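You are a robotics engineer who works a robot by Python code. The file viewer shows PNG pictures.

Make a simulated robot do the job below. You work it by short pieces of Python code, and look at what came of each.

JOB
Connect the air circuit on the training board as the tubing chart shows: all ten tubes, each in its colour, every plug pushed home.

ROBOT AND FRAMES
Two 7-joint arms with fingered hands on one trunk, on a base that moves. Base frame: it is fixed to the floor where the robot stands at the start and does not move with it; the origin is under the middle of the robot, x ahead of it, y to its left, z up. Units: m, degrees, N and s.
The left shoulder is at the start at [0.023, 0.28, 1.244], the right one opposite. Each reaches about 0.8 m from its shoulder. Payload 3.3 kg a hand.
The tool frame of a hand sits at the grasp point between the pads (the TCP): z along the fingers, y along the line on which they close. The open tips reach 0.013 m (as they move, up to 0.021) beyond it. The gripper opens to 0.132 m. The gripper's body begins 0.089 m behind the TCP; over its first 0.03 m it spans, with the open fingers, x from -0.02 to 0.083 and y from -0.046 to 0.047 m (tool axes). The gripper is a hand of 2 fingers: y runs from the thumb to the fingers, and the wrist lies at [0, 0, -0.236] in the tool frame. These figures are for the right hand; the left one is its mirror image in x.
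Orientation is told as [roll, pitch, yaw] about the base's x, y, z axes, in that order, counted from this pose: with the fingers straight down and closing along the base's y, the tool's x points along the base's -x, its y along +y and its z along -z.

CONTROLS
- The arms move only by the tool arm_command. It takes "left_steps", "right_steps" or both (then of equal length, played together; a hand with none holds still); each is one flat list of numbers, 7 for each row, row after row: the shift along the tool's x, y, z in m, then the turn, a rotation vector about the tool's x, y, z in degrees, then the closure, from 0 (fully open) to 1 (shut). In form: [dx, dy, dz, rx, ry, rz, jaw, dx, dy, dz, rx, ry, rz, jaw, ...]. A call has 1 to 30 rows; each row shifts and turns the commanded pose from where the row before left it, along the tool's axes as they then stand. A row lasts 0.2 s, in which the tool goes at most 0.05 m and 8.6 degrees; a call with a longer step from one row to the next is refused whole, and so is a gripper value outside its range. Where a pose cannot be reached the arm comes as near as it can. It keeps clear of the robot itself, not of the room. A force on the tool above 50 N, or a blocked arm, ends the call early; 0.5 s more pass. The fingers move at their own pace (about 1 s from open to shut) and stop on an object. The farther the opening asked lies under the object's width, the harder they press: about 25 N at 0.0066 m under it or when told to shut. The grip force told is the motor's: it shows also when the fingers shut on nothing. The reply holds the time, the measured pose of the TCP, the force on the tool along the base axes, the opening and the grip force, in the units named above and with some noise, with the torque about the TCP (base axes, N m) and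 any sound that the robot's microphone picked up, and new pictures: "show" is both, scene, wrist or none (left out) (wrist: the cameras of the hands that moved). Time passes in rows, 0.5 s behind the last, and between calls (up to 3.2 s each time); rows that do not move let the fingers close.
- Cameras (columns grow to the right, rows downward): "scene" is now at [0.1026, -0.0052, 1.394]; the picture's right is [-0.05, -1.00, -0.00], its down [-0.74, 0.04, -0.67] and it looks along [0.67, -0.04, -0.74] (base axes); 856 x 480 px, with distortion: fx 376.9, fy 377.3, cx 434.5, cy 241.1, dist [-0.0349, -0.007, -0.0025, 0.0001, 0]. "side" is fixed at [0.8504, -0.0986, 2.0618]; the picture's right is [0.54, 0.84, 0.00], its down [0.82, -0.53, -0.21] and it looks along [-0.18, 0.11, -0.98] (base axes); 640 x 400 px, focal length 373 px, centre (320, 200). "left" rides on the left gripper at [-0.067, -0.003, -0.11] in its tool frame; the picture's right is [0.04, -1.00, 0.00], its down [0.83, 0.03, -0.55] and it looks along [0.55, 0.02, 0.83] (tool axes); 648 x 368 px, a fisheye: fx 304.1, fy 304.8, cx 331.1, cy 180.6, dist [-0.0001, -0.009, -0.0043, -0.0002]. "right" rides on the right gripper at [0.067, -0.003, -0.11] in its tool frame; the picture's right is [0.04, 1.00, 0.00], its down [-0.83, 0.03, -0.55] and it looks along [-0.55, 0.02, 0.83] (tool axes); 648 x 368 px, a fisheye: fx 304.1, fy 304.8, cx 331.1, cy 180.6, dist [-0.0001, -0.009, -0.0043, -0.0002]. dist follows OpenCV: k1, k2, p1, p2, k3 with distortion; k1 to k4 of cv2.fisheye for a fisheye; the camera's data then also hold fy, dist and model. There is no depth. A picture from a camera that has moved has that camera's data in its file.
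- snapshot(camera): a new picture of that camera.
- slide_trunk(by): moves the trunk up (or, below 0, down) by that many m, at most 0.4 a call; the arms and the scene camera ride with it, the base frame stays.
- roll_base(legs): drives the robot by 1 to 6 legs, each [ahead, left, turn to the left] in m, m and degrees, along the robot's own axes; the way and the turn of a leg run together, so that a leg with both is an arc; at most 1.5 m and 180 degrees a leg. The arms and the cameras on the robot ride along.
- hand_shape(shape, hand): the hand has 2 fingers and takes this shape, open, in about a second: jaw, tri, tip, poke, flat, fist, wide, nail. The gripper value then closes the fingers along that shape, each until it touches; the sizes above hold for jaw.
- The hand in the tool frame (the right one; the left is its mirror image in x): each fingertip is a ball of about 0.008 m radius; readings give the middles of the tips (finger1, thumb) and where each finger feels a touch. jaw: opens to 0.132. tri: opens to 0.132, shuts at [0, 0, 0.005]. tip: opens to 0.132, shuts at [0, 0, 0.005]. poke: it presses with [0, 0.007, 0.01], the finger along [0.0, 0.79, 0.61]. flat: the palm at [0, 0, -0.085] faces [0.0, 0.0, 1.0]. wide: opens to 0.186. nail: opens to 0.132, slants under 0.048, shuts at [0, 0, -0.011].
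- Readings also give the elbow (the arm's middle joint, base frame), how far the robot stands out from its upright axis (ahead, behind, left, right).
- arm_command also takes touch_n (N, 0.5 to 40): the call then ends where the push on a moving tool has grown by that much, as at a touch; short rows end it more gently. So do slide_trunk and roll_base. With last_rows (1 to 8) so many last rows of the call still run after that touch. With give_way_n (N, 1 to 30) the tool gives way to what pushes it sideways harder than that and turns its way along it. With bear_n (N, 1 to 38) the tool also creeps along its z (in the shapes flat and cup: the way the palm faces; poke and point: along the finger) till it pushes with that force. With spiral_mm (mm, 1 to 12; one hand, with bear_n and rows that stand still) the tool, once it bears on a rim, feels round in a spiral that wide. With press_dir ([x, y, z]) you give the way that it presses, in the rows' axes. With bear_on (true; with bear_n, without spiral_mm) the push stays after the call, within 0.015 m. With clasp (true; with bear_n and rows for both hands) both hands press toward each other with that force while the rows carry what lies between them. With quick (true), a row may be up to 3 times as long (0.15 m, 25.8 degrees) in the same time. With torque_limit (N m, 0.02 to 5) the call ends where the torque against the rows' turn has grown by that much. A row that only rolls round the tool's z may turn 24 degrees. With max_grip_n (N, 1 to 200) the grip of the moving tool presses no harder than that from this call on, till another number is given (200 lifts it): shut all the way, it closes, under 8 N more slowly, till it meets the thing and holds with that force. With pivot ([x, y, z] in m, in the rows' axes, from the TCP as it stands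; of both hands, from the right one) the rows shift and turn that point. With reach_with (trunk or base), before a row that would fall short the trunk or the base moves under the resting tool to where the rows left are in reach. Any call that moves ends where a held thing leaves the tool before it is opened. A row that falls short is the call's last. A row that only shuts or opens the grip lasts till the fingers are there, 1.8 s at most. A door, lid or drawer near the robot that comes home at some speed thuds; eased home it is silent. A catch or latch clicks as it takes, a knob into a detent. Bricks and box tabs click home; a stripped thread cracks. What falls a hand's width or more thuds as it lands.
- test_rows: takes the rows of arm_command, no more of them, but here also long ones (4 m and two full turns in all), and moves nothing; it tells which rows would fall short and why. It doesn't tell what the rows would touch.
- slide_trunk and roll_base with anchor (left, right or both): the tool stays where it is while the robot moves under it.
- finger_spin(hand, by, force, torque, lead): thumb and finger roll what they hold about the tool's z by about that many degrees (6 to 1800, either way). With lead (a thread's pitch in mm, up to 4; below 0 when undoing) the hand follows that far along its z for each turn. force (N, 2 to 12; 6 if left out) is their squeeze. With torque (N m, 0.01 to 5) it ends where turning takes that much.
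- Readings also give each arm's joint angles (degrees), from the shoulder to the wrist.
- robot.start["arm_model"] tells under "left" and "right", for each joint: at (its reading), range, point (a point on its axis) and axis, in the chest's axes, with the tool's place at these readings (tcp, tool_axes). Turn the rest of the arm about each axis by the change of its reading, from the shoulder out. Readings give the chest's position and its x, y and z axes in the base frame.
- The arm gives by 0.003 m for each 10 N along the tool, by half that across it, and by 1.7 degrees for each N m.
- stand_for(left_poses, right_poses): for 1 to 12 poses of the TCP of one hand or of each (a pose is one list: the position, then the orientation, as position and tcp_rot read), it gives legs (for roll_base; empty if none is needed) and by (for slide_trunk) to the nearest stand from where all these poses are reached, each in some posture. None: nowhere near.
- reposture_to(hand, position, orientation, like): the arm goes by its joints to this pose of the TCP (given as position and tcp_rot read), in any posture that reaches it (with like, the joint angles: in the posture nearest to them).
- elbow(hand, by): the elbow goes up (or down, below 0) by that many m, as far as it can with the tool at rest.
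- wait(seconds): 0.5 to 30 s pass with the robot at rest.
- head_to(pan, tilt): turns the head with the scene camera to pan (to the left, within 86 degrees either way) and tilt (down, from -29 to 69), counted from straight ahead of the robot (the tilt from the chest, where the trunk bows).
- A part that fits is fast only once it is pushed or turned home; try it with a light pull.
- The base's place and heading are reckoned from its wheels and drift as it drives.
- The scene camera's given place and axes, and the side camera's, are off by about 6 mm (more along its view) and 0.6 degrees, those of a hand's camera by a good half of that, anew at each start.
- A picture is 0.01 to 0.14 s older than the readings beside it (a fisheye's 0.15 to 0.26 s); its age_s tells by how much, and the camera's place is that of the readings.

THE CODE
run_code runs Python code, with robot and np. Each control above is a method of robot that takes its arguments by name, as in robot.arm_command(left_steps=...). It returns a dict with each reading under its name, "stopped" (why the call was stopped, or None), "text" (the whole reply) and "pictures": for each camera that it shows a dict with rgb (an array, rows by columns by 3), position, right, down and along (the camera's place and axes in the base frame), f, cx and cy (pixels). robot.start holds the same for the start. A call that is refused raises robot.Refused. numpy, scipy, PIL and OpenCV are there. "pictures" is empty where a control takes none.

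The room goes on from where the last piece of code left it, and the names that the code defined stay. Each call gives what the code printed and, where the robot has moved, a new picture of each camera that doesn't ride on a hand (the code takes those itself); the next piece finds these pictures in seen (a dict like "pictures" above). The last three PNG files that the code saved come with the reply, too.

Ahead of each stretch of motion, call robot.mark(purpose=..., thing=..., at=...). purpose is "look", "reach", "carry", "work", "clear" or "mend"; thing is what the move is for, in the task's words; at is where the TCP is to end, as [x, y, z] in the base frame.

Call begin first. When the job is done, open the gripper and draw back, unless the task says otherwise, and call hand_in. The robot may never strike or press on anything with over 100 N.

Request:
begin()

```text
The code runs in /workdir/runs/start0.
time: 0.0
left_position: [0.3973, 0.1008, 1.1206]
left_tcp_rot: [0.0, 0.0, -0.1]
left_contact_force: [0.3, 0.5, -0.6]
left_torque: [-0.01, -0.01, 0.0]
left_grip_width: 0.1319
left_finger_force: 0.1
left_shape: jaw
left_fingertips: [[0.0003, 0.0739, 0.0046], [-0.0002, -0.0751, 0.0051]]
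left_joint angles: [130.0, 2.7, -109.4, 81.1, -80.0, 41.1, -104.7]
left_elbow: [0.2572, 0.2681, 1.4192]
right_position: [0.2953, -0.1841, 1.1721]
right_tcp_rot: [0.0, 0.0, -0.1]
right_contact_force: [-0.5, 0.0, -1.1]
right_torque: [-0.01, -0.01, 0.01]
right_grip_width: 0.1315
right_finger_force: 0.0
right_shape: jaw
right_fingertips: [[-0.0002, 0.0742, 0.0042], [-0.0001, -0.0745, 0.0055]]
right_joint angles: [140.9, 25.5, -97.2, 115.6, -83.6, 46.8, 90.0]
right_elbow: [0.2038, -0.3812, 1.4526]
trunk travel left (down, up): [-0.525, 0.236]
robot x, y, heading: [0.0007, 0.0005, -0.1]
stands out: [0.488, 0.28, 0.341, 0.439]
chest position: [0.0072, -0.0003, 1.2449]
chest axes: [[0.9998, 0.0, -0.0181], [0.0, 1.0, 0.0006], [0.0181, -0.0006, 0.9998]]
head pan, tilt: [-3.0, 47.4]
at 0 s; pictures: scene, side
```

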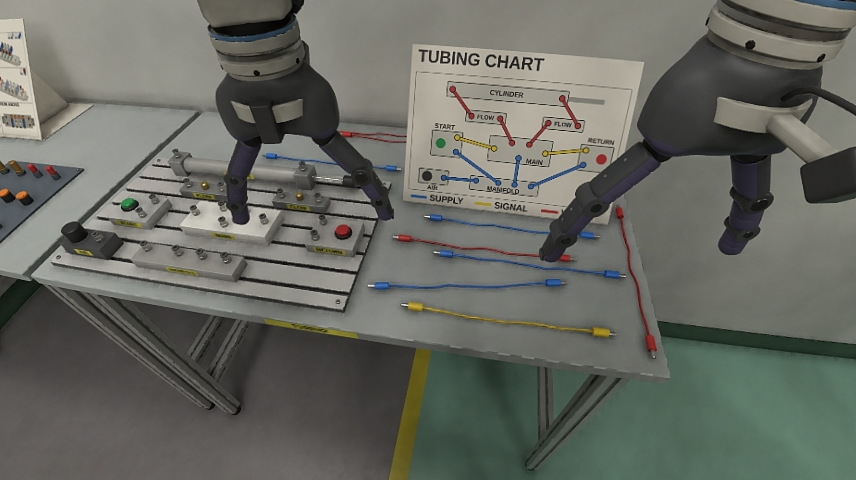

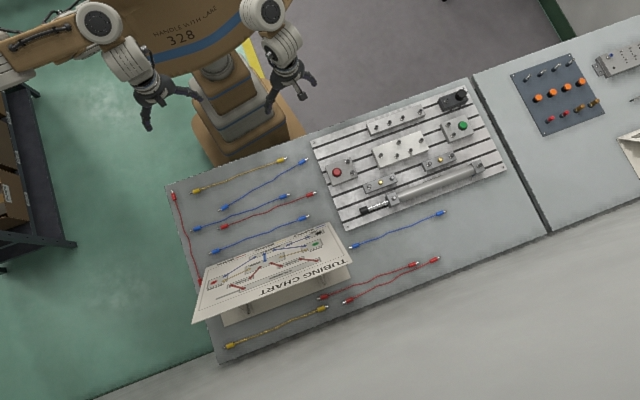

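```python
import numpy as np, cv2, json
from PIL import Image
print(robot.start.keys())
print(robot.start['arm_model'])
for k,v in robot.start['pictures'].items():
    print(k,{a:(b if a!='rgb' else b.shape) for a,b in v.items()})
def save(img,name,s=1,box=None):
    if isinstance(img,dict): img=img['rgb']
    if box: img=img[box[1]:box[3],box[0]:box[2]]
    im=cv2.resize(np.ascontiguousarray(img),None,fx=s,fy=s,interpolation=cv2.INTER_CUBIC)
    Image.fromarray(im).save(name)
P={}
for c in ['scene','side','left','right']:
    r=robot.snapshot(camera=c)
    P[c]=r['pictures'][c]
    print(c,{a:(b if a!='rgb' else b.shape) for a,b in P[c].items()})
save(P['scene'],'a.png',5,(395,35,655,230))
save(P['left'],'b.png',2)
save(P['right'],'c.png',2)
```

```text
dict_keys(['stopped', 'text', 'time', 'left_position', 'left_tcp_rot', 'left_contact_force', 'left_torque', 'left_grip_width', 'left_finger_force', 'left_shape', 'left_fingertips', 'left_joint angles', 'left_elbow', 'right_position', 'right_tcp_rot', 'right_contact_force', 'right_torque', 'right_grip_width', 'right_finger_force', 'right_shape', 'right_fingertips', 'right_joint angles', 'right_elbow', 'trunk travel left (down, up)', 'robot x, y, heading', 'stands out', 'chest position', 'chest axes', 'head pan, tilt', 'pictures', 'arm_model'])
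{'left': {'at': [130.0, 2.66, -109.38, 81.15, -80.02, 41.05, -104.67], 'range': [[-66.0, 170.0], [-23.0, 147.0], [-147.0, 147.0], [2.0, 144.0], [-84.0, 84.0], [-115.0, 115.0], [-172.0, 172.0]], 'point': [[0.0157, 0.2149, 0.0008], [0.0157, 0.281, 0.0007], [0.0823, 0.2851, 0.0571], [0.2448, 0.2679, 0.1821], [0.3368, 0.0904, 0.1768], [0.3829, 0.1021, 0.1244], [0.384, 0.1021, 0.0694]], 'axis': [[0.0, -1.0, 0.0006], [-0.6455, 0.0005, 0.7638], [-0.763, -0.0468, -0.6447], [0.5971, 0.3311, -0.7306], [-0.7158, -0.1913, -0.6716], [-0.2532, 0.9674, -0.0057], [-0.0207, 0.0005, 0.9998]], 'slides': [False, False, False, False, False, False, False], 'tcp': [0.3878, 0.102, -0.1119], 'tool_axes': [[-0.9998, 0.0001, -0.0207], [0.0001, 1.0, -0.0005], [0.0207, -0.0005, -0.9998]]}, 'right': {'at': [140.9, 25.47, -97.17, 115.61, -83.58, 46.82, 89.98], 'range': [[-66.0, 170.0], [-23.0, 147.0], [-147.0, 147.0], [2.0, 144.0], [-84.0, 84.0], [-115.0, 115.0], [-172.0, 172.0]], 'point': [[0.0157, -0.2134, 0.001], [0.0157, -0.2795, 0.0011], [0.0652, -0.317, 0.0625], [0.1911, -0.3792, 0.2129], [0.2267, -0.1825, 0.219], [0.2793, -0.1826, 0.1717], [0.2804, -0.1826, 0.1167]], 'axis': [[0.0, -1.0, 0.0006], [0.7783, -0.0004, -0.6279], [0.5669, -0.4297, 0.7029], [-0.7385, 0.1131, 0.6647], [0.669, -0.0003, 0.7433], [0.0012, 1.0, -0.0007], [0.0208, -0.0008, -0.9998]], 'slides': [False, False, False, False, False, False, False], 'tcp': [0.2842, -0.1828, -0.0646], 'tool_axes': [[-0.9998, 0.0009, -0.0208], [0.0009, 1.0, -0.0007], [0.0208, -0.0008, -0.9998]]}}
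scene {'position': array([ 0.1026, -0.0052,  1.394 ]), 'right': array([-5.260e-02, -9.986e-01, -4.000e-04]), 'down': array([-0.738 ,  0.0392, -0.6737]), 'along': array([ 0.6728, -0.0352, -0.739 ]), 'f': 376.9, 'cx': 434.5, 'cy': 241.1, 'fy': 377.3, 'dist': array([-0.0349, -0.007 , -0.0025,  0.0001,  0.    ]), 'model': 'radial', 'age_s': 0.041, 'rgb': (480, 856, 3)}
right {'position': array([ 0.228 , -0.1867,  1.281 ]), 'right': array([-0.0394,  0.9992,  0.0019]), 'down': array([0.8331, 0.0318, 0.5521]), 'along': array([ 0.5517,  0.0233, -0.8338]), 'f': 304.1, 'cx': 331.1, 'cy': 180.6, 'fy': 304.8, 'dist': array([-0.0001, -0.009 , -0.0043, -0.0002]), 'model': 'fisheye', 'age_s': 0.219, 'rgb': (368, 648, 3)}
left {'position': array([0.4642, 0.0987, 1.2312]), 'right': array([-0.0405, -0.9992, -0.0011]), 'down': array([-0.832 ,  0.0331,  0.5538]), 'along': array([-0.5533,  0.0232, -0.8326]), 'f': 304.1, 'cx': 331.1, 'cy': 180.6, 'fy': 304.8, 'dist': array([-0.0001, -0.009 , -0.0043, -0.0002]), 'model': 'fisheye', 'age_s': 0.193, 'rgb': (368, 648, 3)}
side {'position': array([ 0.8504, -0.0986,  2.0618]), 'right': array([0.5443, 0.8389, 0.    ]), 'down': array([ 0.8204, -0.5324, -0.2088]), 'along': array([-0.1751,  0.1136, -0.978 ]), 'f': 373.2, 'cx': 320.0, 'cy': 200.0, 'age_s': 0.088, 'rgb': (400, 640, 3)}
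scene {'position': array([ 0.1026, -0.0052,  1.394 ]), 'right': array([-5.260e-02, -9.986e-01, -4.000e-04]), 'down': array([-0.738 ,  0.0392, -0.6737]), 'along': array([ 0.6728, -0.0352, -0.739 ]), 'f': 376.9, 'cx': 434.5, 'cy': 241.1, 'fy': 377.3, 'dist': array([-0.0349, -0.007 , -0.0025,  0.0001,  0.    ]), 'model': 'radial', 'age_s': 0.041, 'rgb': (480, 856, 3)}
side {'position': array([ 0.8504, -0.0986,  2.0618]), 'right': array([0.5443, 0.8389, 0.    ]), 'down': array([ 0.8204, -0.5324, -0.2088]), 'along': array([-0.1751,  0.1136, -0.978 ]), 'f': 373.2, 'cx': 320.0, 'cy': 200.0, 'age_s': 0.088, 'rgb': (400, 640, 3)}
left {'position': array([0.4642, 0.0987, 1.2312]), 'right': array([-0.0405, -0.9992, -0.0011]), 'down': array([-0.832 ,  0.0331,  0.5538]), 'along': array([-0.5533,  0.0232, -0.8326]), 'f': 304.1, 'cx': 331.1, 'cy': 180.6, 'fy': 304.8, 'dist': array([-0.0001, -0.009 , -0.0043, -0.0002]), 'model': 'fisheye', 'age_s': 0.193, 'rgb': (368, 648, 3)}
right {'position': array([ 0.228 , -0.1867,  1.281 ]), 'right': array([-0.0394,  0.9992,  0.0019]), 'down': array([0.8331, 0.0318, 0.5521]), 'along': array([ 0.5517,  0.0233, -0.8338]), 'f': 304.1, 'cx': 331.1, 'cy': 180.6, 'fy': 304.8, 'dist': array([-0.0001, -0.009 , -0.0043, -0.0002]), 'model': 'fisheye', 'age_s': 0.219, 'rgb': (368, 648, 3)}
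at 0 s; pictures: a.png, b.png, c.png
```

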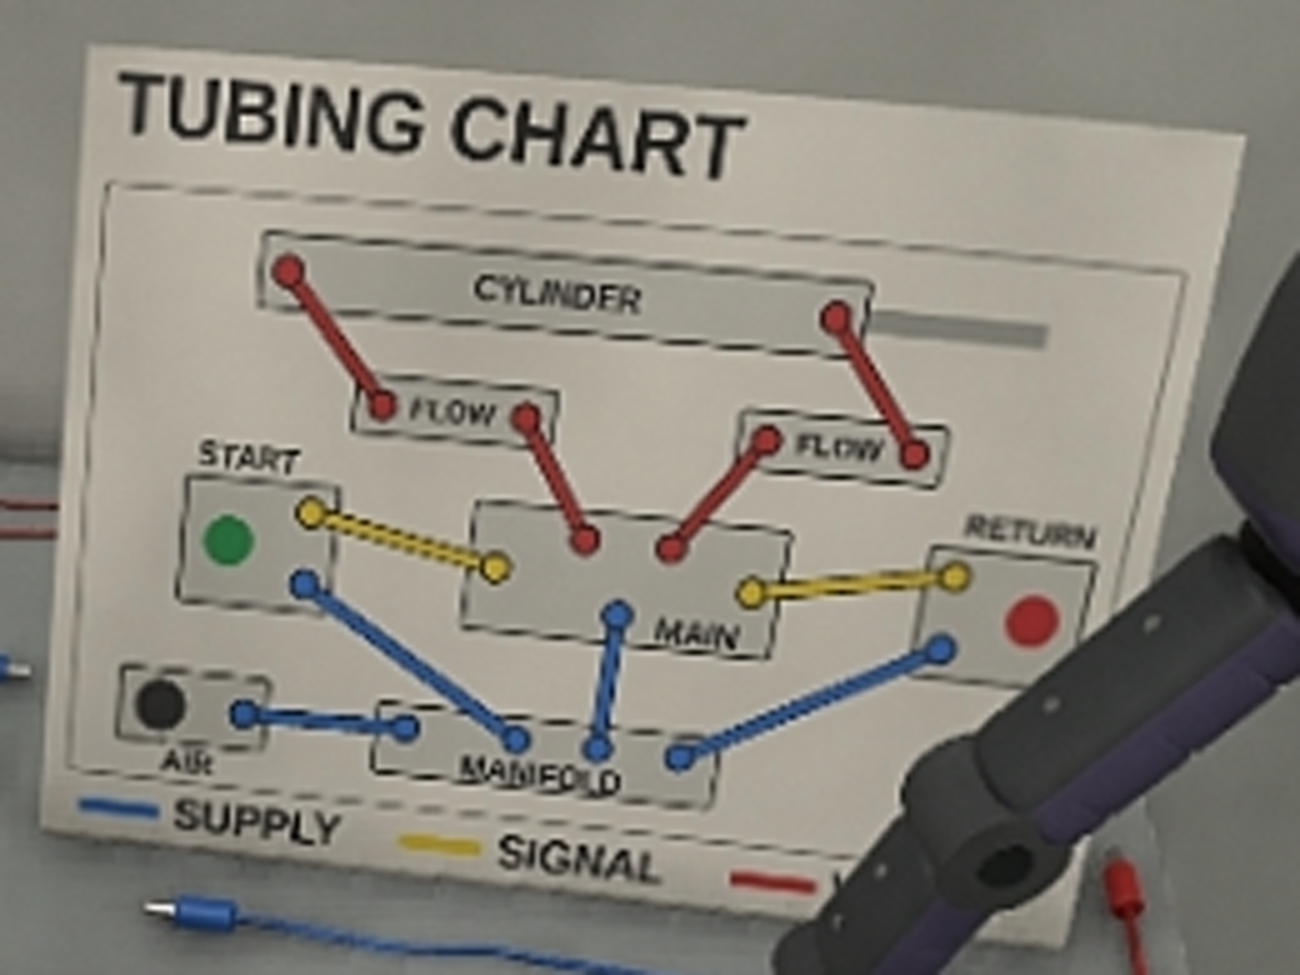

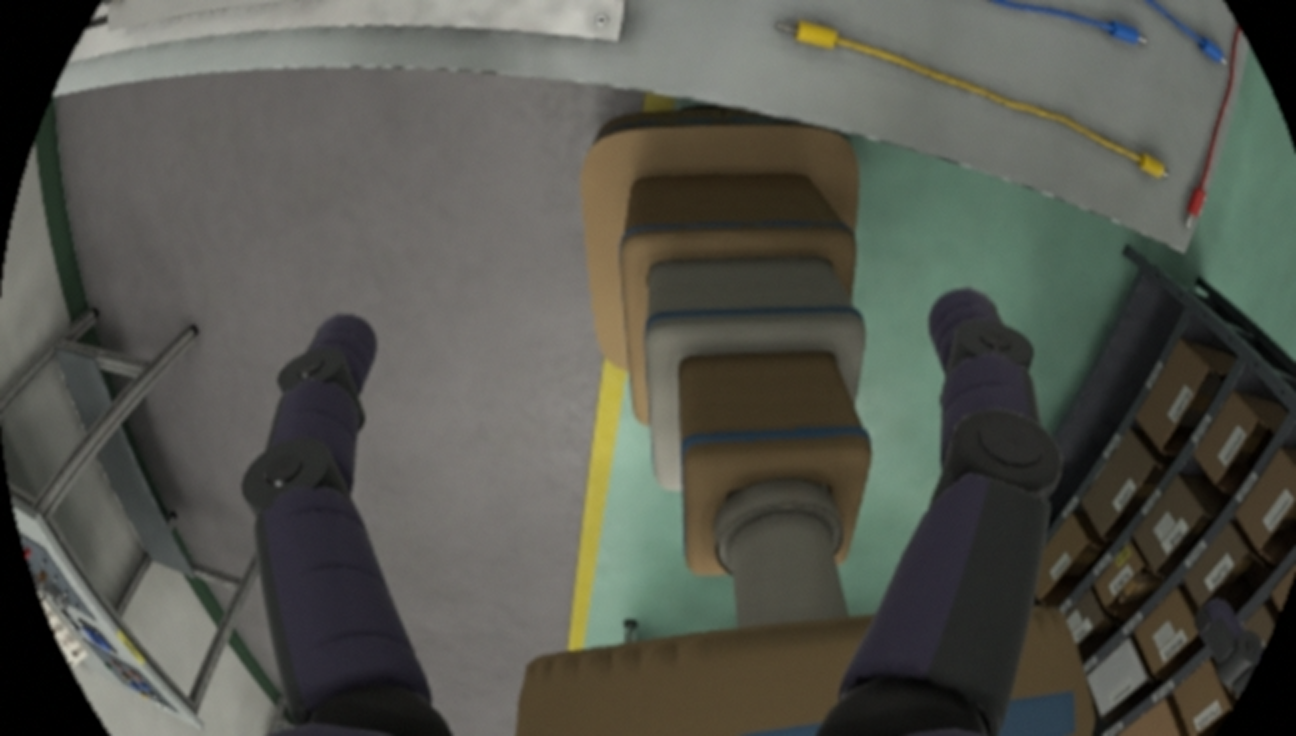

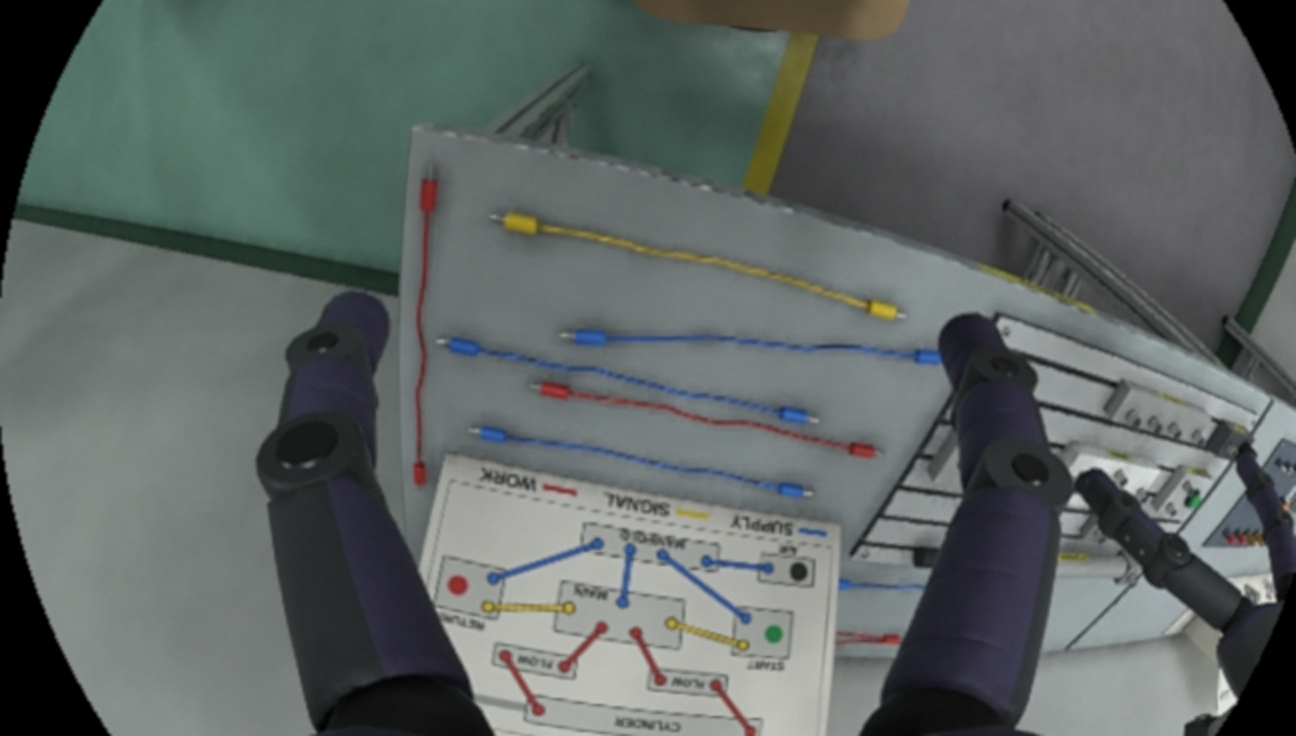

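```python
save(P['side'],'a.png',6,(300,70,520,250))
save(P['side'],'b.png',4,(150,130,470,380))
save(P['scene'],'c.png',4,(30,110,420,330))
```

```text
at 0 s; pictures: a.png, b.png, c.png
```

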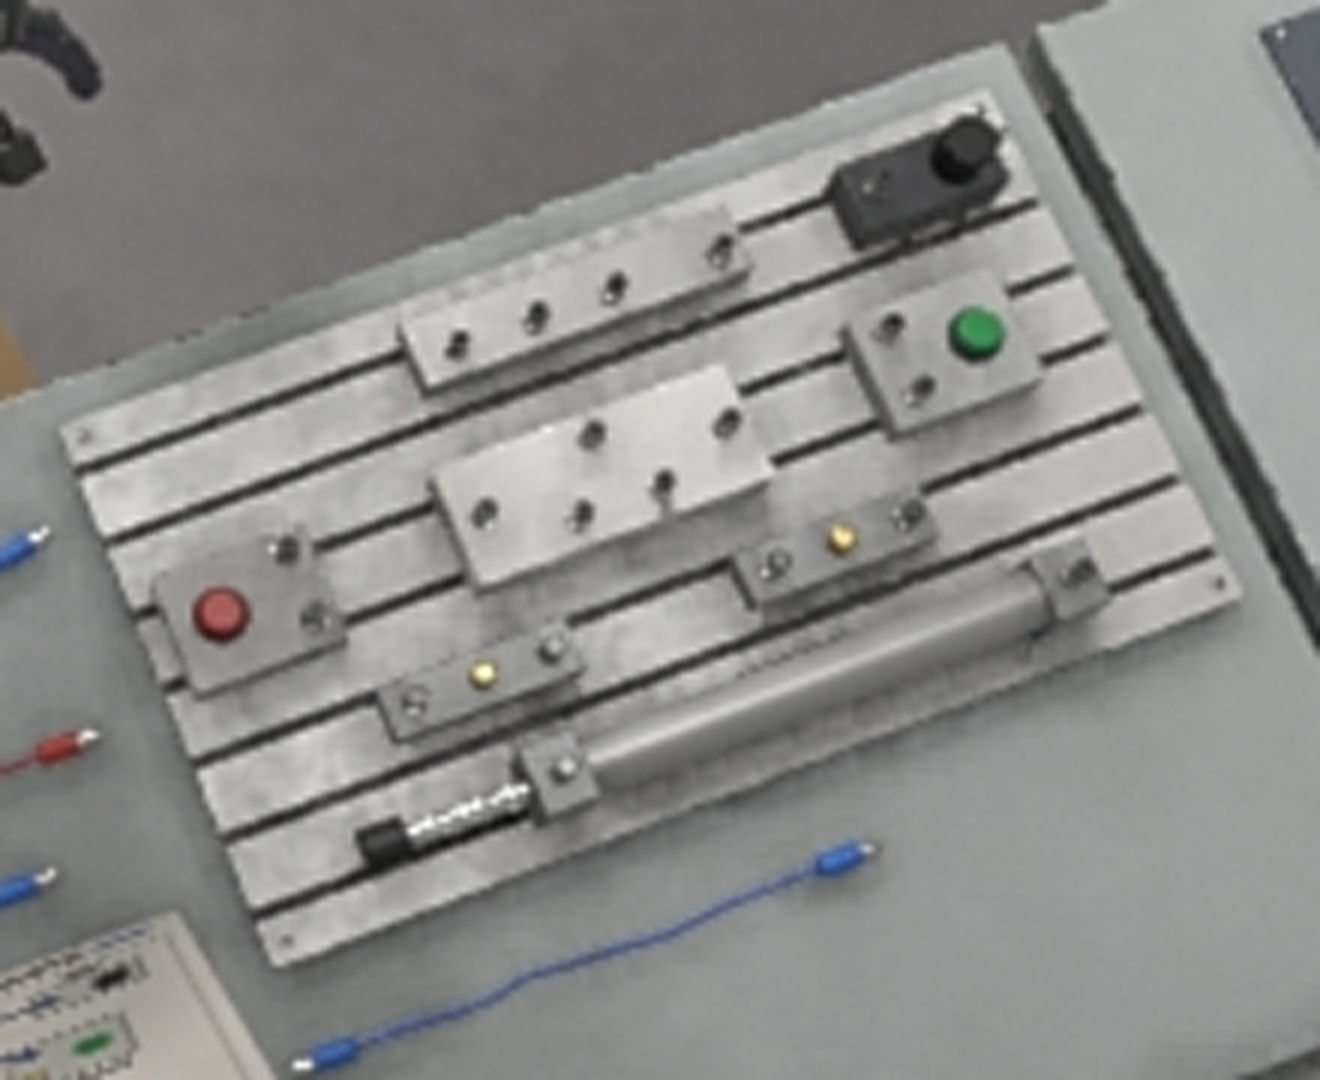

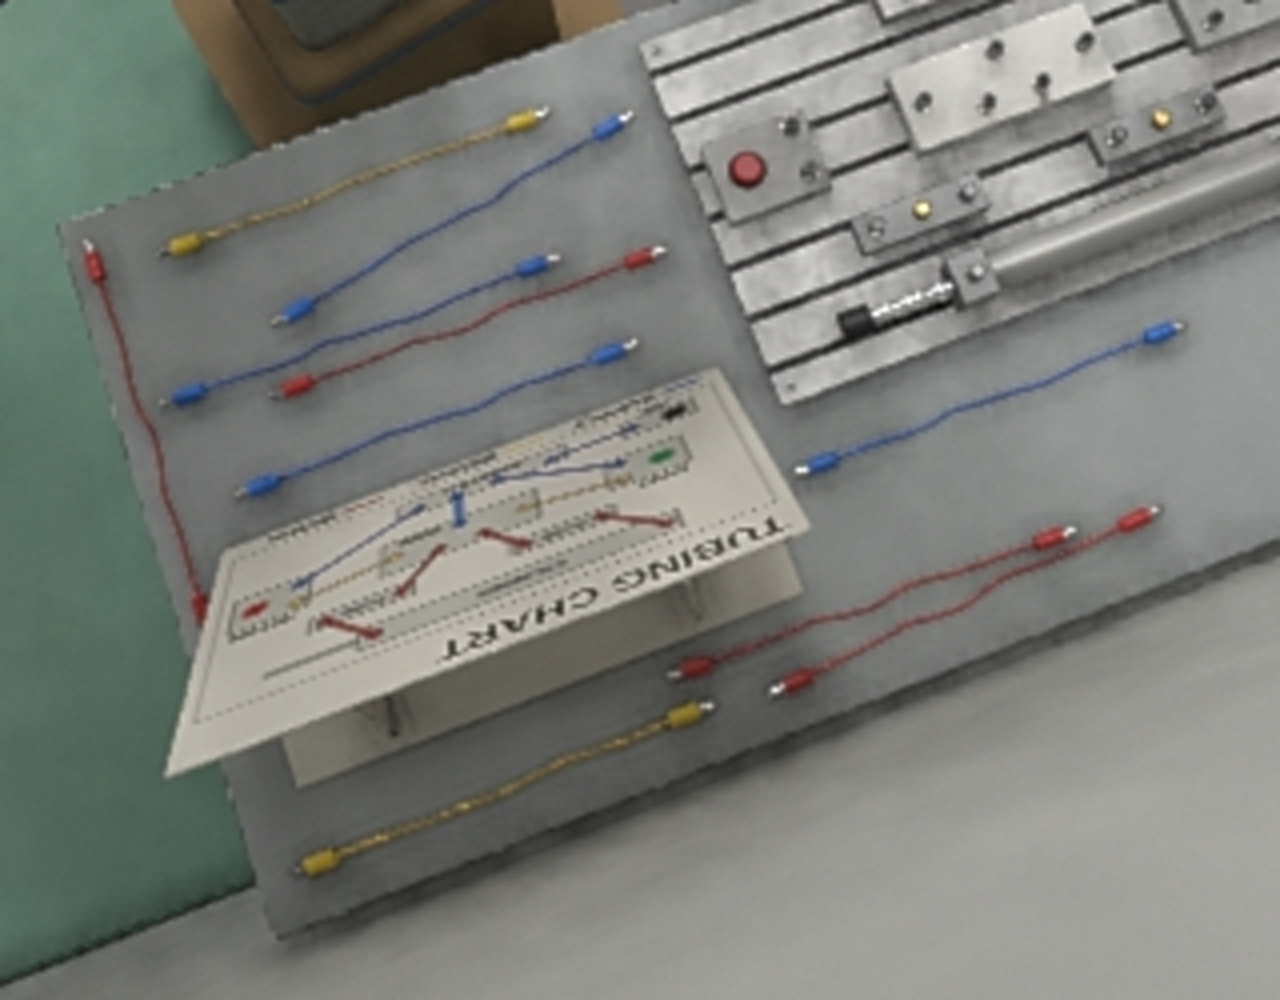

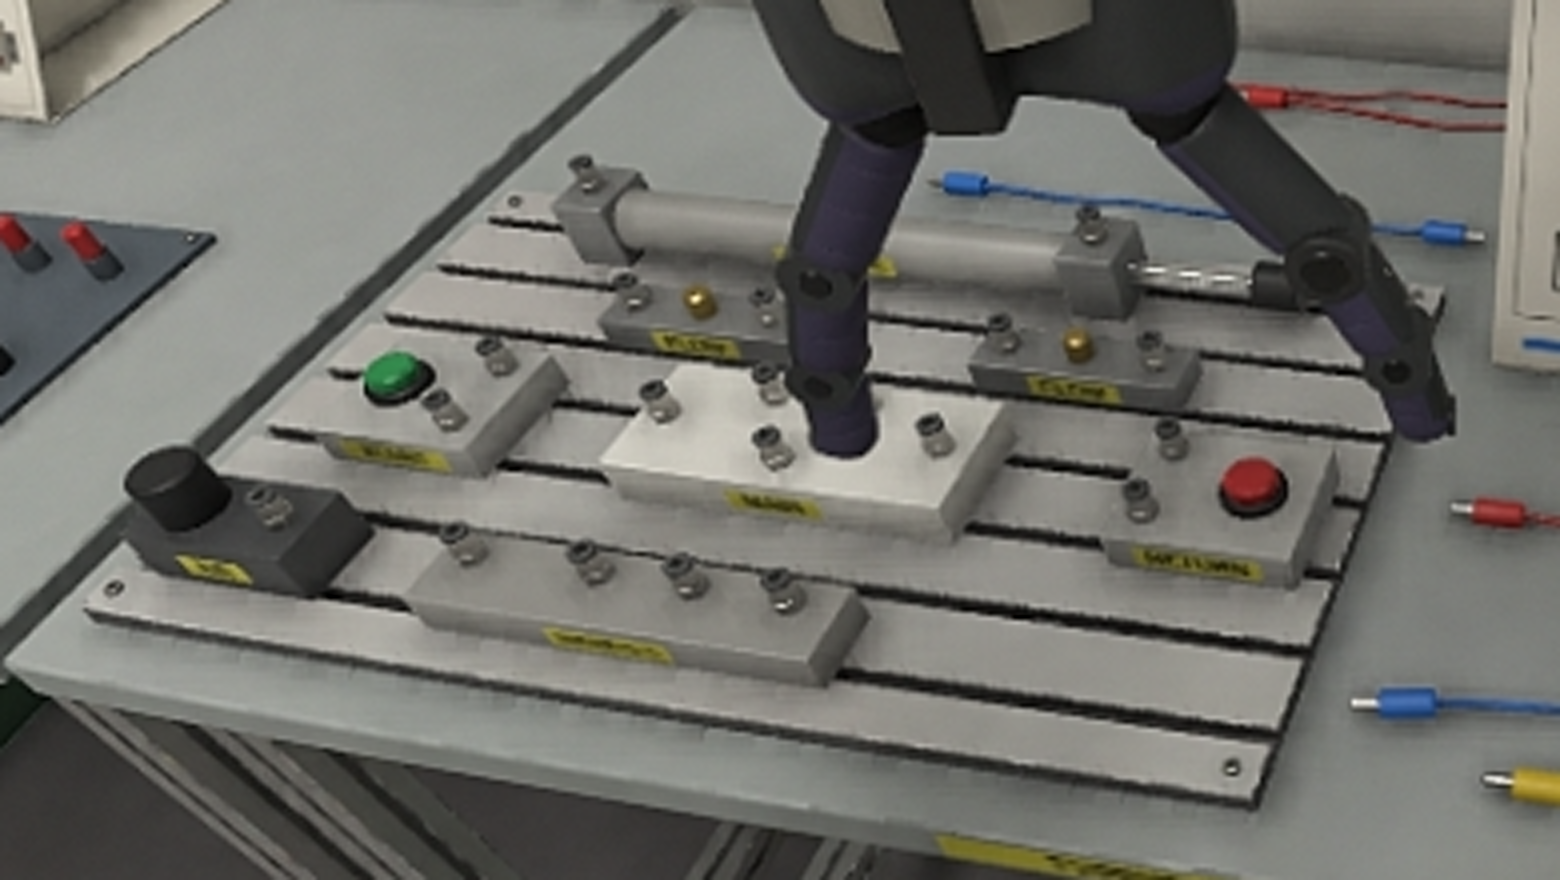

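```python
from scipy.spatial.transform import Rotation as Rot
from scipy.optimize import least_squares
np.set_printoptions(precision=4,suppress=True,linewidth=160)
def camR(c):
    R=np.array([c['right'],c['down'],c['along']],float).T
    U,_,Vt=np.linalg.svd(R); return U@Vt
def proj(c,X):
    X=np.atleast_2d(np.array(X,float)); q=(X-c['position'])@camR(c)
    f=c['f']; fy=c.get('fy',f); m=c.get('model')
    if m=='fisheye':
        r=np.hypot(q[:,0],q[:,1]); th=np.arctan2(r,q[:,2]); k=c['dist']
        td=th*(1+k[0]*th**2+k[1]*th**4+k[2]*th**6+k[3]*th**8)
        x=q[:,0]/np.maximum(r,1e-9)*td; y=q[:,1]/np.maximum(r,1e-9)*td
    else:
        x=q[:,0]/q[:,2]; y=q[:,1]/q[:,2]
        if m=='radial':
            k1,k2,p1,p2,k3=c['dist']; r2=x*x+y*y; g=1+k1*r2+k2*r2**2+k3*r2**3
            x,y=x*g+2*p1*x*y+p2*(r2+2*x*x), y*g+p1*(r2+2*y*y)+2*p2*x*y
    return np.stack([x*f+c['cx'],y*fy+c['cy']],1)
def ray(c,uv):
    f=c['f']; fy=c.get('fy',f); m=c.get('model')
    x=(uv[0]-c['cx'])/f; y=(uv[1]-c['cy'])/fy
    if m=='fisheye':
        td=np.hypot(x,y); th=td; k=c['dist']
        for i in range(30): th=td/(1+k[0]*th**2+k[1]*th**4+k[2]*th**6+k[3]*th**8)
        d=np.array([x/max(td,1e-9)*np.sin(th),y/max(td,1e-9)*np.sin(th),np.cos(th)])
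    else:
        if m=='radial':
            k1,k2,p1,p2,k3=c['dist']; x0,y0=x,y
            for i in range(30):
                r2=x*x+y*y; g=1+k1*r2+k2*r2**2+k3*r2**3
                x,y=(x0-2*p1*x*y-p2*(r2+2*x*x))/g,(y0-p1*(r2+2*y*y)-2*p2*x*y)/g
        d=np.array([x,y,1.]); d/=np.linalg.norm(d)
    return camR(c)@d
def onz(c,uv,z):
    d=ray(c,uv); p=np.array(c['position']); return p+d*(z-p[2])/d[2]
def tri(obs):
    A=np.zeros((3,3)); b=np.zeros(3)
    for c,uv in obs:
        d=ray(c,uv); M=np.eye(3)-np.outer(d,d); A+=M; b+=M@c['position']
    X=np.linalg.solve(A,b)
    return X,[np.round(proj(c,X)[0]-uv,1) for c,uv in obs]
def un(p,s,o=(0,0)): return np.array([(p[0]+.5)/s-.5+o[0],(p[1]+.5)/s-.5+o[1]])
sa=lambda *p: un(p,6,(300,70)); sb=lambda *p: un(p,4,(150,130)); sc=lambda *p: un(p,4,(30,110)); rc=lambda *p: un(p,2)
S0={'AIR':(sa(878,183),sc(262,497)),'M1':(sa(724,246),sc(455,533)),'M2':(sa(616,284),sc(584,551)),'M3':(sa(537,314),sc(681,565)),'M4':(sa(459,343),sc(779,580)),
'STb':(sa(893,323),sc(437,402)),'STy':(sa(924,386),sc(489,347)),'MAb':(sa(594,432),sc(767,437)),'MAyl':(sa(730,420),sc(652,391)),'MAyr':(sa(486,511),sc(932,425)),'MArl':(sa(665,481),sc(766,375)),
'REb':(sa(288,549),sc(1136,488)),'REy':(sa(317,615),sc(1169,429)),'FLo':(sa(911,513),sc(625,280)),'FLi':(sa(776,562),sc(763,295)),'FRi':(sa(553,645),sc(1000,321)),'FRo':(sa(415,701),sc(1150,338)),
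'CL':(sa(1082,572),sc(581,163)),'CR':(sa(566,766),sc(1089,214)),'scr1':(sa(83,435),sc(1232,767)),'scr2':(sa(981,108),sc(113,588)),'scr3':(sa(1218,583),sc(514,202)),'green':(sa(978,332),sc(391,372)),'red':(sa(220,613),sc(1251,481))}
for k,(a,b) in S0.items():
    print(k,*tri([(P['side'],a),(P['scene'],b)]))
T0={'Y1l':(sb(522,121),(415,307),rc(882,310)),'Y1r':(sb(184,245),(601,332),rc(520,223)),'B1l':(sb(610,127),(381,286),rc(930,357)),'B1r':(sb(298,309),(553,283),rc(590,338)),
'B2l':(sb(533,265),(446,254),rc(794,414)),'B2r':(sb(189,394),(612,274),rc(462,347)),'B3l':(sb(610,353),(435,218),rc(792,489)),'B3r':(sb(261,485),(587,236),rc(492,433)),'R0n':(sb(94,266),(651,343),rc(428,195))}
for k,(a,b,c) in T0.items():
    print(k,*tri([(P['side'],a),(P['scene'],np.array(b)),(P['right'],c)]))
```

```text
AIR [0.5853 0.5772 0.9159] [array([ 0.9, -1.5]), array([3.7, 0.2])]
M1 [0.5679 0.4862 0.9064] [array([ 0.6, -1. ]), array([2.5, 0.1])]
M2 [0.5541 0.4221 0.9066] [array([ 0.6, -0.9]), array([2.3, 0.1])]
M3 [0.5446 0.3757 0.9057] [array([ 0.7, -0.9]), array([2.4, 0.1])]
M4 [0.535  0.3302 0.9045] [array([ 0.7, -0.9]), array([2.4, 0.1])]
STb [0.656  0.5369 0.9063] [array([ 0.6, -0.9]), array([2. , 0.2])]
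STy [0.695  0.5284 0.907 ] [array([ 0.6, -0.8]), array([1.9, 0.2])]
MAb [0.6189 0.3605 0.9097] [array([ 0.7, -0.9]), array([2.2, 0.1])]
MAyl [0.6535 0.4269 0.9101] [array([ 0.8, -1. ]), array([2.4, 0.2])]
MAyr [0.6241 0.2855 0.9087] [array([ 0.7, -0.8]), array([2. , 0.1])]
MArl [0.6629 0.376  0.9095] [array([ 0.6, -0.8]), array([1.8, 0.2])]
REb [0.5828 0.1848 0.9039] [array([ 0.8, -0.7]), array([2. , 0.1])]
REy [0.6221 0.1768 0.9026] [array([ 0.6, -0.6]), array([1.5, 0.1])]
FLo [0.7491 0.4806 0.9038] [array([ 0.8, -1. ]), array([2.2, 0.2])]
FLi [0.732 0.402 0.904] [array([ 0.7, -0.9]), array([1.9, 0.2])]
FRi [0.7047 0.2738 0.9034] [array([ 0.7, -0.7]), array([1.6, 0.1])]
FRo [0.6897 0.1954 0.9012] [array([ 0.9, -0.8]), array([2. , 0.2])]
CL [0.8266 0.5257 0.9258] [array([ 0.8, -1. ]), array([2. , 0.3])]
CR [0.7644 0.2349 0.9238] [array([ 0.7, -0.6]), array([1.4, 0.2])]
scr1 [0.4556 0.1339 0.867 ] [array([ 0.7, -0.6]), array([2., 0.])]
scr2 [0.5718 0.6774 0.8735] [array([ 0.4, -0.7]), array([1.6, 0. ])]
scr3 [0.8719 0.6134 0.8719] [array([ 0.6, -0.7]), array([1.5, 0.2])]
green [0.6849 0.5763 0.9019] [array([ 0.7, -1. ]), array([2.4, 0.2])]
red [0.5915 0.1354 0.8968] [array([ 0.8, -0.6]), array([1.9, 0.1])]
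Y1l [0.4466 0.0057 0.8579] [array([ 0.7, -0. ]), array([ 2.2, -1.3]), array([ 1.2, -1.7])]
Y1r [ 0.3848 -0.287   0.8566] [array([0.4, 0.1]), array([ 0.1, -1.9]), array([-0.3, -2.2])]
B1l [0.4915 0.0644 0.8579] [array([0.5, 0.1]), array([ 2. , -0.7]), array([ 1.3, -1.1])]
B1r [ 0.4834 -0.2347  0.8581] [array([0.3, 0. ]), array([ 0.5, -1.6]), array([ 0.2, -1.9])]
B2l [ 0.5574 -0.0531  0.8588] [array([0.4, 0. ]), array([ 1.4, -0.5]), array([ 0.9, -0.8])]
B2r [ 0.4959 -0.3451  0.8588] [array([-0.1,  0.1]), array([-0.2, -1.4]), array([ 0.2, -1.5])]
B3l [ 0.6539 -0.0383  0.8587] [array([ 0.6, -0.2]), array([ 1.6, -0.2]), array([ 0.7, -0.4])]
B3r [ 0.5914 -0.3315  0.8572] [array([ 0.3, -0.1]), array([ 0.2, -1.1]), array([-0.2, -1.2])]
R0n [ 0.3604 -0.3583  0.8578] [array([0.3, 0.1]), array([-0.5, -2.1]), array([-0.5, -2.5])]
at 0 s; pictures: none, as the robot has not moved
```

```python
TY=np.radians(-12.07)
def Rz(a): return Rot.from_euler('z',a).as_matrix()
RT=Rz(TY)
toT=lambda X: np.array(X)@RT
for k,(a,b) in S0.items(): print(k,toT(tri([(P['side'],a),(P['scene'],b)])[0]))
pl={'Y1':[(522,121),(184,245)],'B1':[(610,127),(298,309)],'B2':[(533,265),(189,394)],'R1':[(640,259),(297,386)],'B3':[(610,353),(261,485)],'R0':[(94,266),(200,605)],
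'B4':[(1161,333),(820,462)],'R2':[(1050,538),(695,668)],'R3':[(1136,518),(795,682)],'Y2':[(685,714),(318,862)]}
for k,v in pl.items():
    a,b=[toT(onz(P['side'],sb(*p),0.858)) for p in v]; print(k,a,b,np.linalg.norm(a-b))
for n,p in {'tabFR':(58,222),'tabBR':(278,938),'tabback':(1270,545),'chartFL':(718,368),'chartFR':(226,549),'footBL':(803,592),'footBR':(298,787)}.items(): print(n,toT(onz(P['side'],sb(*p),0.85)))
X,e=tri([(P['side'],sb(810,528)),(P['scene'],np.array([413,44]))]);print('chartTL',toT(X),e)
X,e=tri([(P['side'],sb(165,776)),(P['scene'],np.array([644,62]))]);print('chartTR',toT(X),e)
AM=robot.start['arm_model']
def fk(h,q):
    m=AM[h]; R=np.eye(3); t=np.zeros(3); pts=[]; axs=[]
    for i in range(7):
        p=np.array(m['point'][i]); a=np.array(m['axis'][i]); a=a/np.linalg.norm(a)
        pts.append(R@p+t); axs.append(R@a)
        th=np.radians(q[i]-m['at'][i]); K=np.array([[0,-a[2],a[1]],[a[2],0,-a[0]],[-a[1],a[0],0]])
        Ri=np.eye(3)+np.sin(th)*K+(1-np.cos(th))*K@K
        t=R@(p-Ri@p)+t; R=R@Ri
    return R@np.array(m['tcp'])+t, R@np.array(m['tool_axes']).T, np.array(pts), np.array(axs)
for h in ['left','right']:
    p,R,pts,ax=fk(h,np.zeros(7)); print(h,p,'\n',R,'\n',pts,'\n',ax)
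save(P['side'],'a.png',2)
```

```text
AIR [0.4516 0.6868 0.9159]
M1 [0.4537 0.5942 0.9064]
M2 [0.4536 0.5286 0.9066]
M3 [0.454  0.4813 0.9057]
M4 [0.4541 0.4348 0.9045]
STb [0.5292 0.6622 0.9063]
STy [0.5692 0.662  0.907 ]
MAb [0.5299 0.4819 0.9097]
MAyl [0.5497 0.5541 0.9101]
MAyr [0.5506 0.4097 0.9087]
MArl [0.5696 0.5063 0.9095]
REb [0.5313 0.3026 0.9039]
REy [0.5713 0.3029 0.9026]
FLo [0.6321 0.6267 0.9038]
FLi [0.6317 0.5462 0.904 ]
FRi [0.6319 0.4151 0.9034]
FRo [0.6336 0.3353 0.9012]
CL [0.6984 0.6869 0.9258]
CR [0.6984 0.3896 0.9238]
scr1 [0.4176 0.2262 0.867 ]
scr2 [0.4175 0.782  0.8735]
scr3 [0.7243 0.7822 0.8719]
green [0.5492 0.7068 0.9019]
red [0.5501 0.2561 0.8968]
Y1 [0.4348 0.0968 0.858 ] [ 0.4361 -0.2011  0.858 ] 0.29786993806609635
B1 [0.4662 0.1643 0.858 ] [ 0.5213 -0.1294  0.858 ] 0.2988333227022271
B2 [0.5553 0.0634 0.858 ] [ 0.5567 -0.2336  0.858 ] 0.2969942698847292
R1 [0.5821 0.1478 0.858 ] [ 0.5818 -0.1497  0.858 ] 0.29751457887051336
B3 [0.6471 0.0973 0.858 ] [ 0.6477 -0.2012  0.858 ] 0.2984311224631592
R0 [ 0.4267 -0.2758  0.858 ] [ 0.7203 -0.2744  0.858 ] 0.29361327366101647
B4 [0.7925 0.5244 0.858 ] [0.7905 0.2241 0.858 ] 0.30021548621113514
R2 [0.9117 0.3724 0.858 ] [0.9044 0.0727 0.858 ] 0.2997929541755925
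R3 [0.9217 0.4429 0.858 ] [0.9421 0.1418 0.858 ] 0.3017837033910594
Y2 [0.934  0.0531 0.858 ] [ 0.9356 -0.2467  0.858 ] 0.29980405046224745
tabFR [ 0.3767 -0.2957  0.85  ]
tabBR [ 0.9772 -0.2941  0.85  ]
tabback [0.9799 0.5365 0.85  ]
chartFL [0.689  0.1758 0.85  ]
chartFR [ 0.6849 -0.2445  0.85  ]
footBL [0.8808 0.1739 0.85  ]
footBR [ 0.8784 -0.2464  0.85  ]
chartTL [0.8394 0.1736 1.1209] [array([ 0.6, -0.4]), array([0.9, 0.1])]
chartTR [ 0.8378 -0.2475  1.1182] [array([-0.2,  0. ]), array([-0.3,  0. ])]
left [ 0.0185  0.2805 -0.7954] 
 [[ 0.0001  1.      0.0034]
 [ 1.     -0.0001 -0.0005]
 [-0.0005  0.0034 -1.    ]] 
 [[ 0.0157  0.2149  0.0008]
 [ 0.0157  0.281   0.0008]
 [ 0.0161  0.281  -0.0866]
 [ 0.0451  0.2808 -0.2902]
 [ 0.0175  0.2807 -0.4883]
 [ 0.0176  0.2807 -0.5591]
 [ 0.0179  0.2807 -0.6141]] 
 [[ 0.     -1.      0.0006]
 [ 1.      0.      0.0035]
 [-0.0034  0.0006  1.    ]
 [-0.0001 -1.      0.0005]
 [ 1.     -0.      0.0034]
 [-0.     -1.      0.0005]
 [-0.0034  0.0005  1.    ]]
right [ 0.0185 -0.28   -0.7952] 
 [[ 0.      1.      0.0035]
 [ 1.     -0.     -0.0006]
 [-0.0006  0.0035 -1.    ]] 
 [[ 0.0157 -0.2134  0.001 ]
 [ 0.0157 -0.2795  0.001 ]
 [ 0.0161 -0.2795 -0.0863]
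 [ 0.0451 -0.2796 -0.29  ]
 [ 0.0175 -0.2798 -0.4881]
 [ 0.0177 -0.2798 -0.5589]
 [ 0.018  -0.2799 -0.6139]] 
 [[ 0.     -1.      0.0006]
 [-1.     -0.     -0.0036]
 [ 0.0035 -0.0007 -1.    ]
 [ 0.     -1.      0.0007]
 [-1.     -0.     -0.0035]
 [ 0.     -1.      0.0006]
 [ 0.0035 -0.0006 -1.    ]]
at 0 s; pictures: a.png
```

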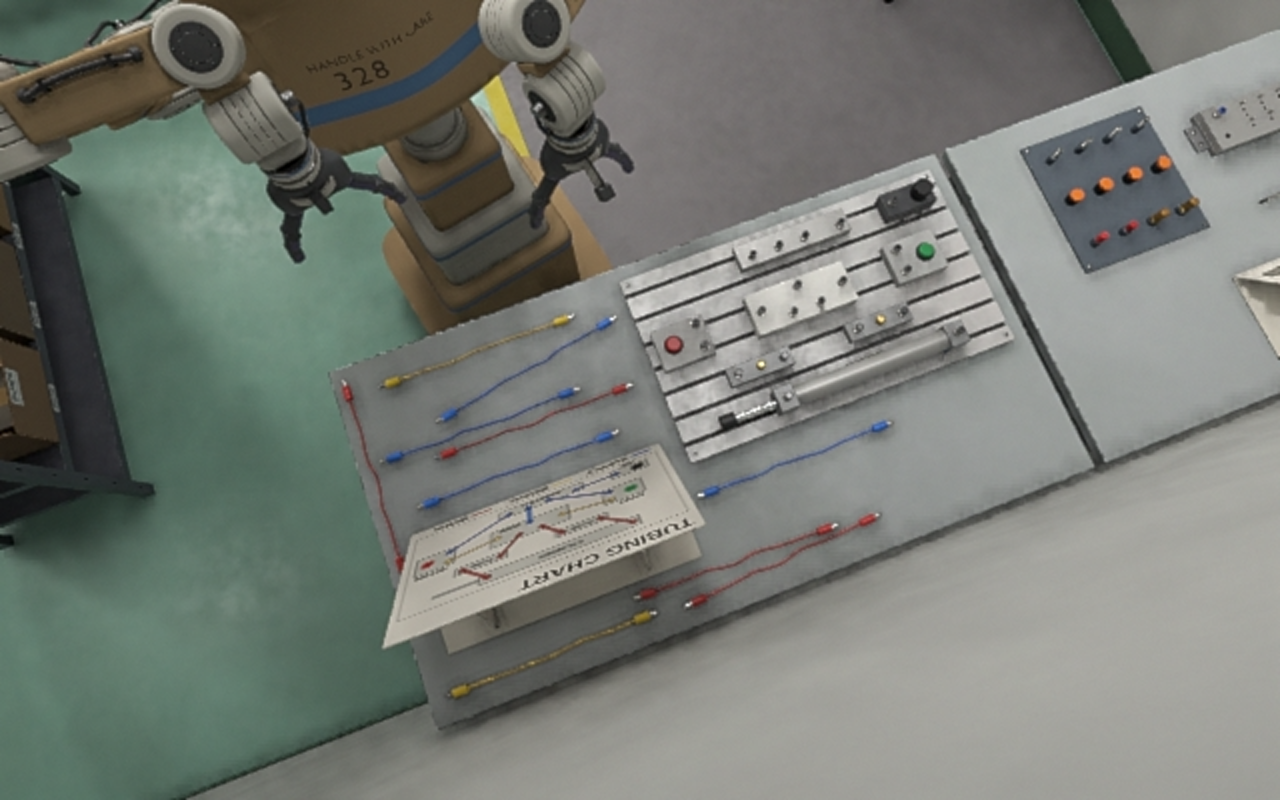

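```python
import time
s2=lambda *p: un(p,2)
for n,p in {'wall1':(190,798),'wall2':(425,706),'shelf1':(155,490),'shelf2':(80,190),'baseFL':(608,265),'baseFR':(425,330),'baseR':(385,255)}.items(): print(n,toT(onz(P['side'],s2(*p),0.0)), toT(onz(P['side'],s2(*p),0.2)))
for n,p in {'wall':(700,343),'wall2':(850,360),'legR':(530,470),'legL':(237,413),'legL2':(210,408)}.items(): print(n,toT(onz(P['scene'],np.array(p),0.0)))
R0t=np.array([[-1,0,0],[0,1,0],[0,0,-1.]])
def rpy2R(r): return Rot.from_euler('xyz',r,degrees=True).as_matrix()@R0t
def R2rpy(R): return Rot.from_matrix(R@R0t.T).as_euler('xyz',degrees=True)
def frame(h,z,cam):
    z=np.array(z,float); z/=np.linalg.norm(z); x=np.array(cam,float); x=x-z*(x@z); x/=np.linalg.norm(x)
    if h=='left': x=-x
    return np.array([x,np.cross(z,x),z]).T
def pose(pT,RTt): return list(RT@np.array(pT))+list(R2rpy(RT@RTt))
s,c=np.sin(np.radians(50)),np.cos(np.radians(50))
for n,p in {'R3r':(0.942,0.142,0.86),'R2r':(0.904,0.073,0.86),'Y2l':(0.934,0.053,0.86),'B4r':(0.79,0.224,0.86)}.items():
    r=robot.stand_for(left_poses=[pose(p,frame('left',(0,-s,-c),(0,-1,0)))]); print(n,r)
```

```text
wall1 [ 0.9963 -1.1968  0.    ] [ 0.9823 -1.0728  0.2   ]
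wall2 [ 0.9993 -0.5741  0.    ] [ 0.9851 -0.5105  0.2   ]
shelf1 [ 0.1993 -1.1006  0.    ] [ 0.2627 -0.9859  0.2   ]
shelf2 [-0.7644 -1.1043  0.    ] [-0.6076 -0.9893  0.2   ]
baseFL [0.0267 0.2945 0.    ] [0.1068 0.2739 0.2   ]
baseFR [ 0.0253 -0.2677  0.    ] [ 0.1055 -0.2338  0.2   ]
baseR [-0.2373 -0.3085  0.    ] [-0.1316 -0.2707  0.2   ]
wall [ 0.9672 -0.945   0.    ]
wall2 [ 0.965  -1.5708  0.    ]
legR [ 0.4064 -0.2499  0.    ]
legL [0.4191 0.7855 0.    ]
legL2 [0.4173 0.8923 0.    ]
R3r {'stopped': None, 'text': 'legs: [[0.3, 0.075, 0.0], [0.0, 0.0, -60.0]]\nby: -0.1', 'legs': [[0.3, 0.075, 0.0], [0.0, 0.0, -60.0]], 'by': -0.1, 'pictures': {}}
R2r {'stopped': None, 'text': 'legs: [[0.3, 0.075, 0.0], [0.0, 0.0, -60.0]]\nby: -0.1', 'legs': [[0.3, 0.075, 0.0], [0.0, 0.0, -60.0]], 'by': -0.1, 'pictures': {}}
Y2l {'stopped': None, 'text': 'legs: [[0.3, 0.075, 0.0], [0.0, 0.0, -60.0]]\nby: -0.1', 'legs': [[0.3, 0.075, 0.0], [0.0, 0.0, -60.0]], 'by': -0.1, 'pictures': {}}
B4r {'stopped': None, 'text': 'legs: [[0.3, 0.075, 0.0], [0.0, 0.0, -30.0]]\nby: -0.1', 'legs': [[0.3, 0.075, 0.0], [0.0, 0.0, -30.0]], 'by': -0.1, 'pictures': {}}
at 0 s; pictures: scene, side
```

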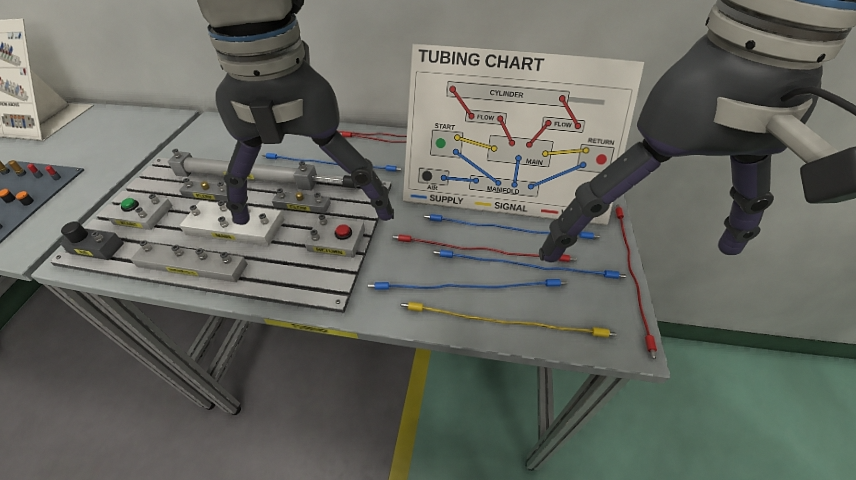

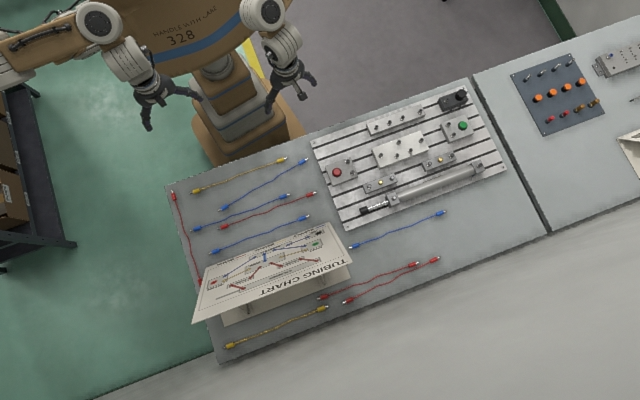

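```python
save(P['side'],'a.png',6,(130,0,340,180))
save(P['left'],'b.png',4,(240,20,560,368))
save(P['right'],'c.png',4,(240,0,648,200))
```

```text
at 0 s; pictures: a.png, b.png, c.png
```

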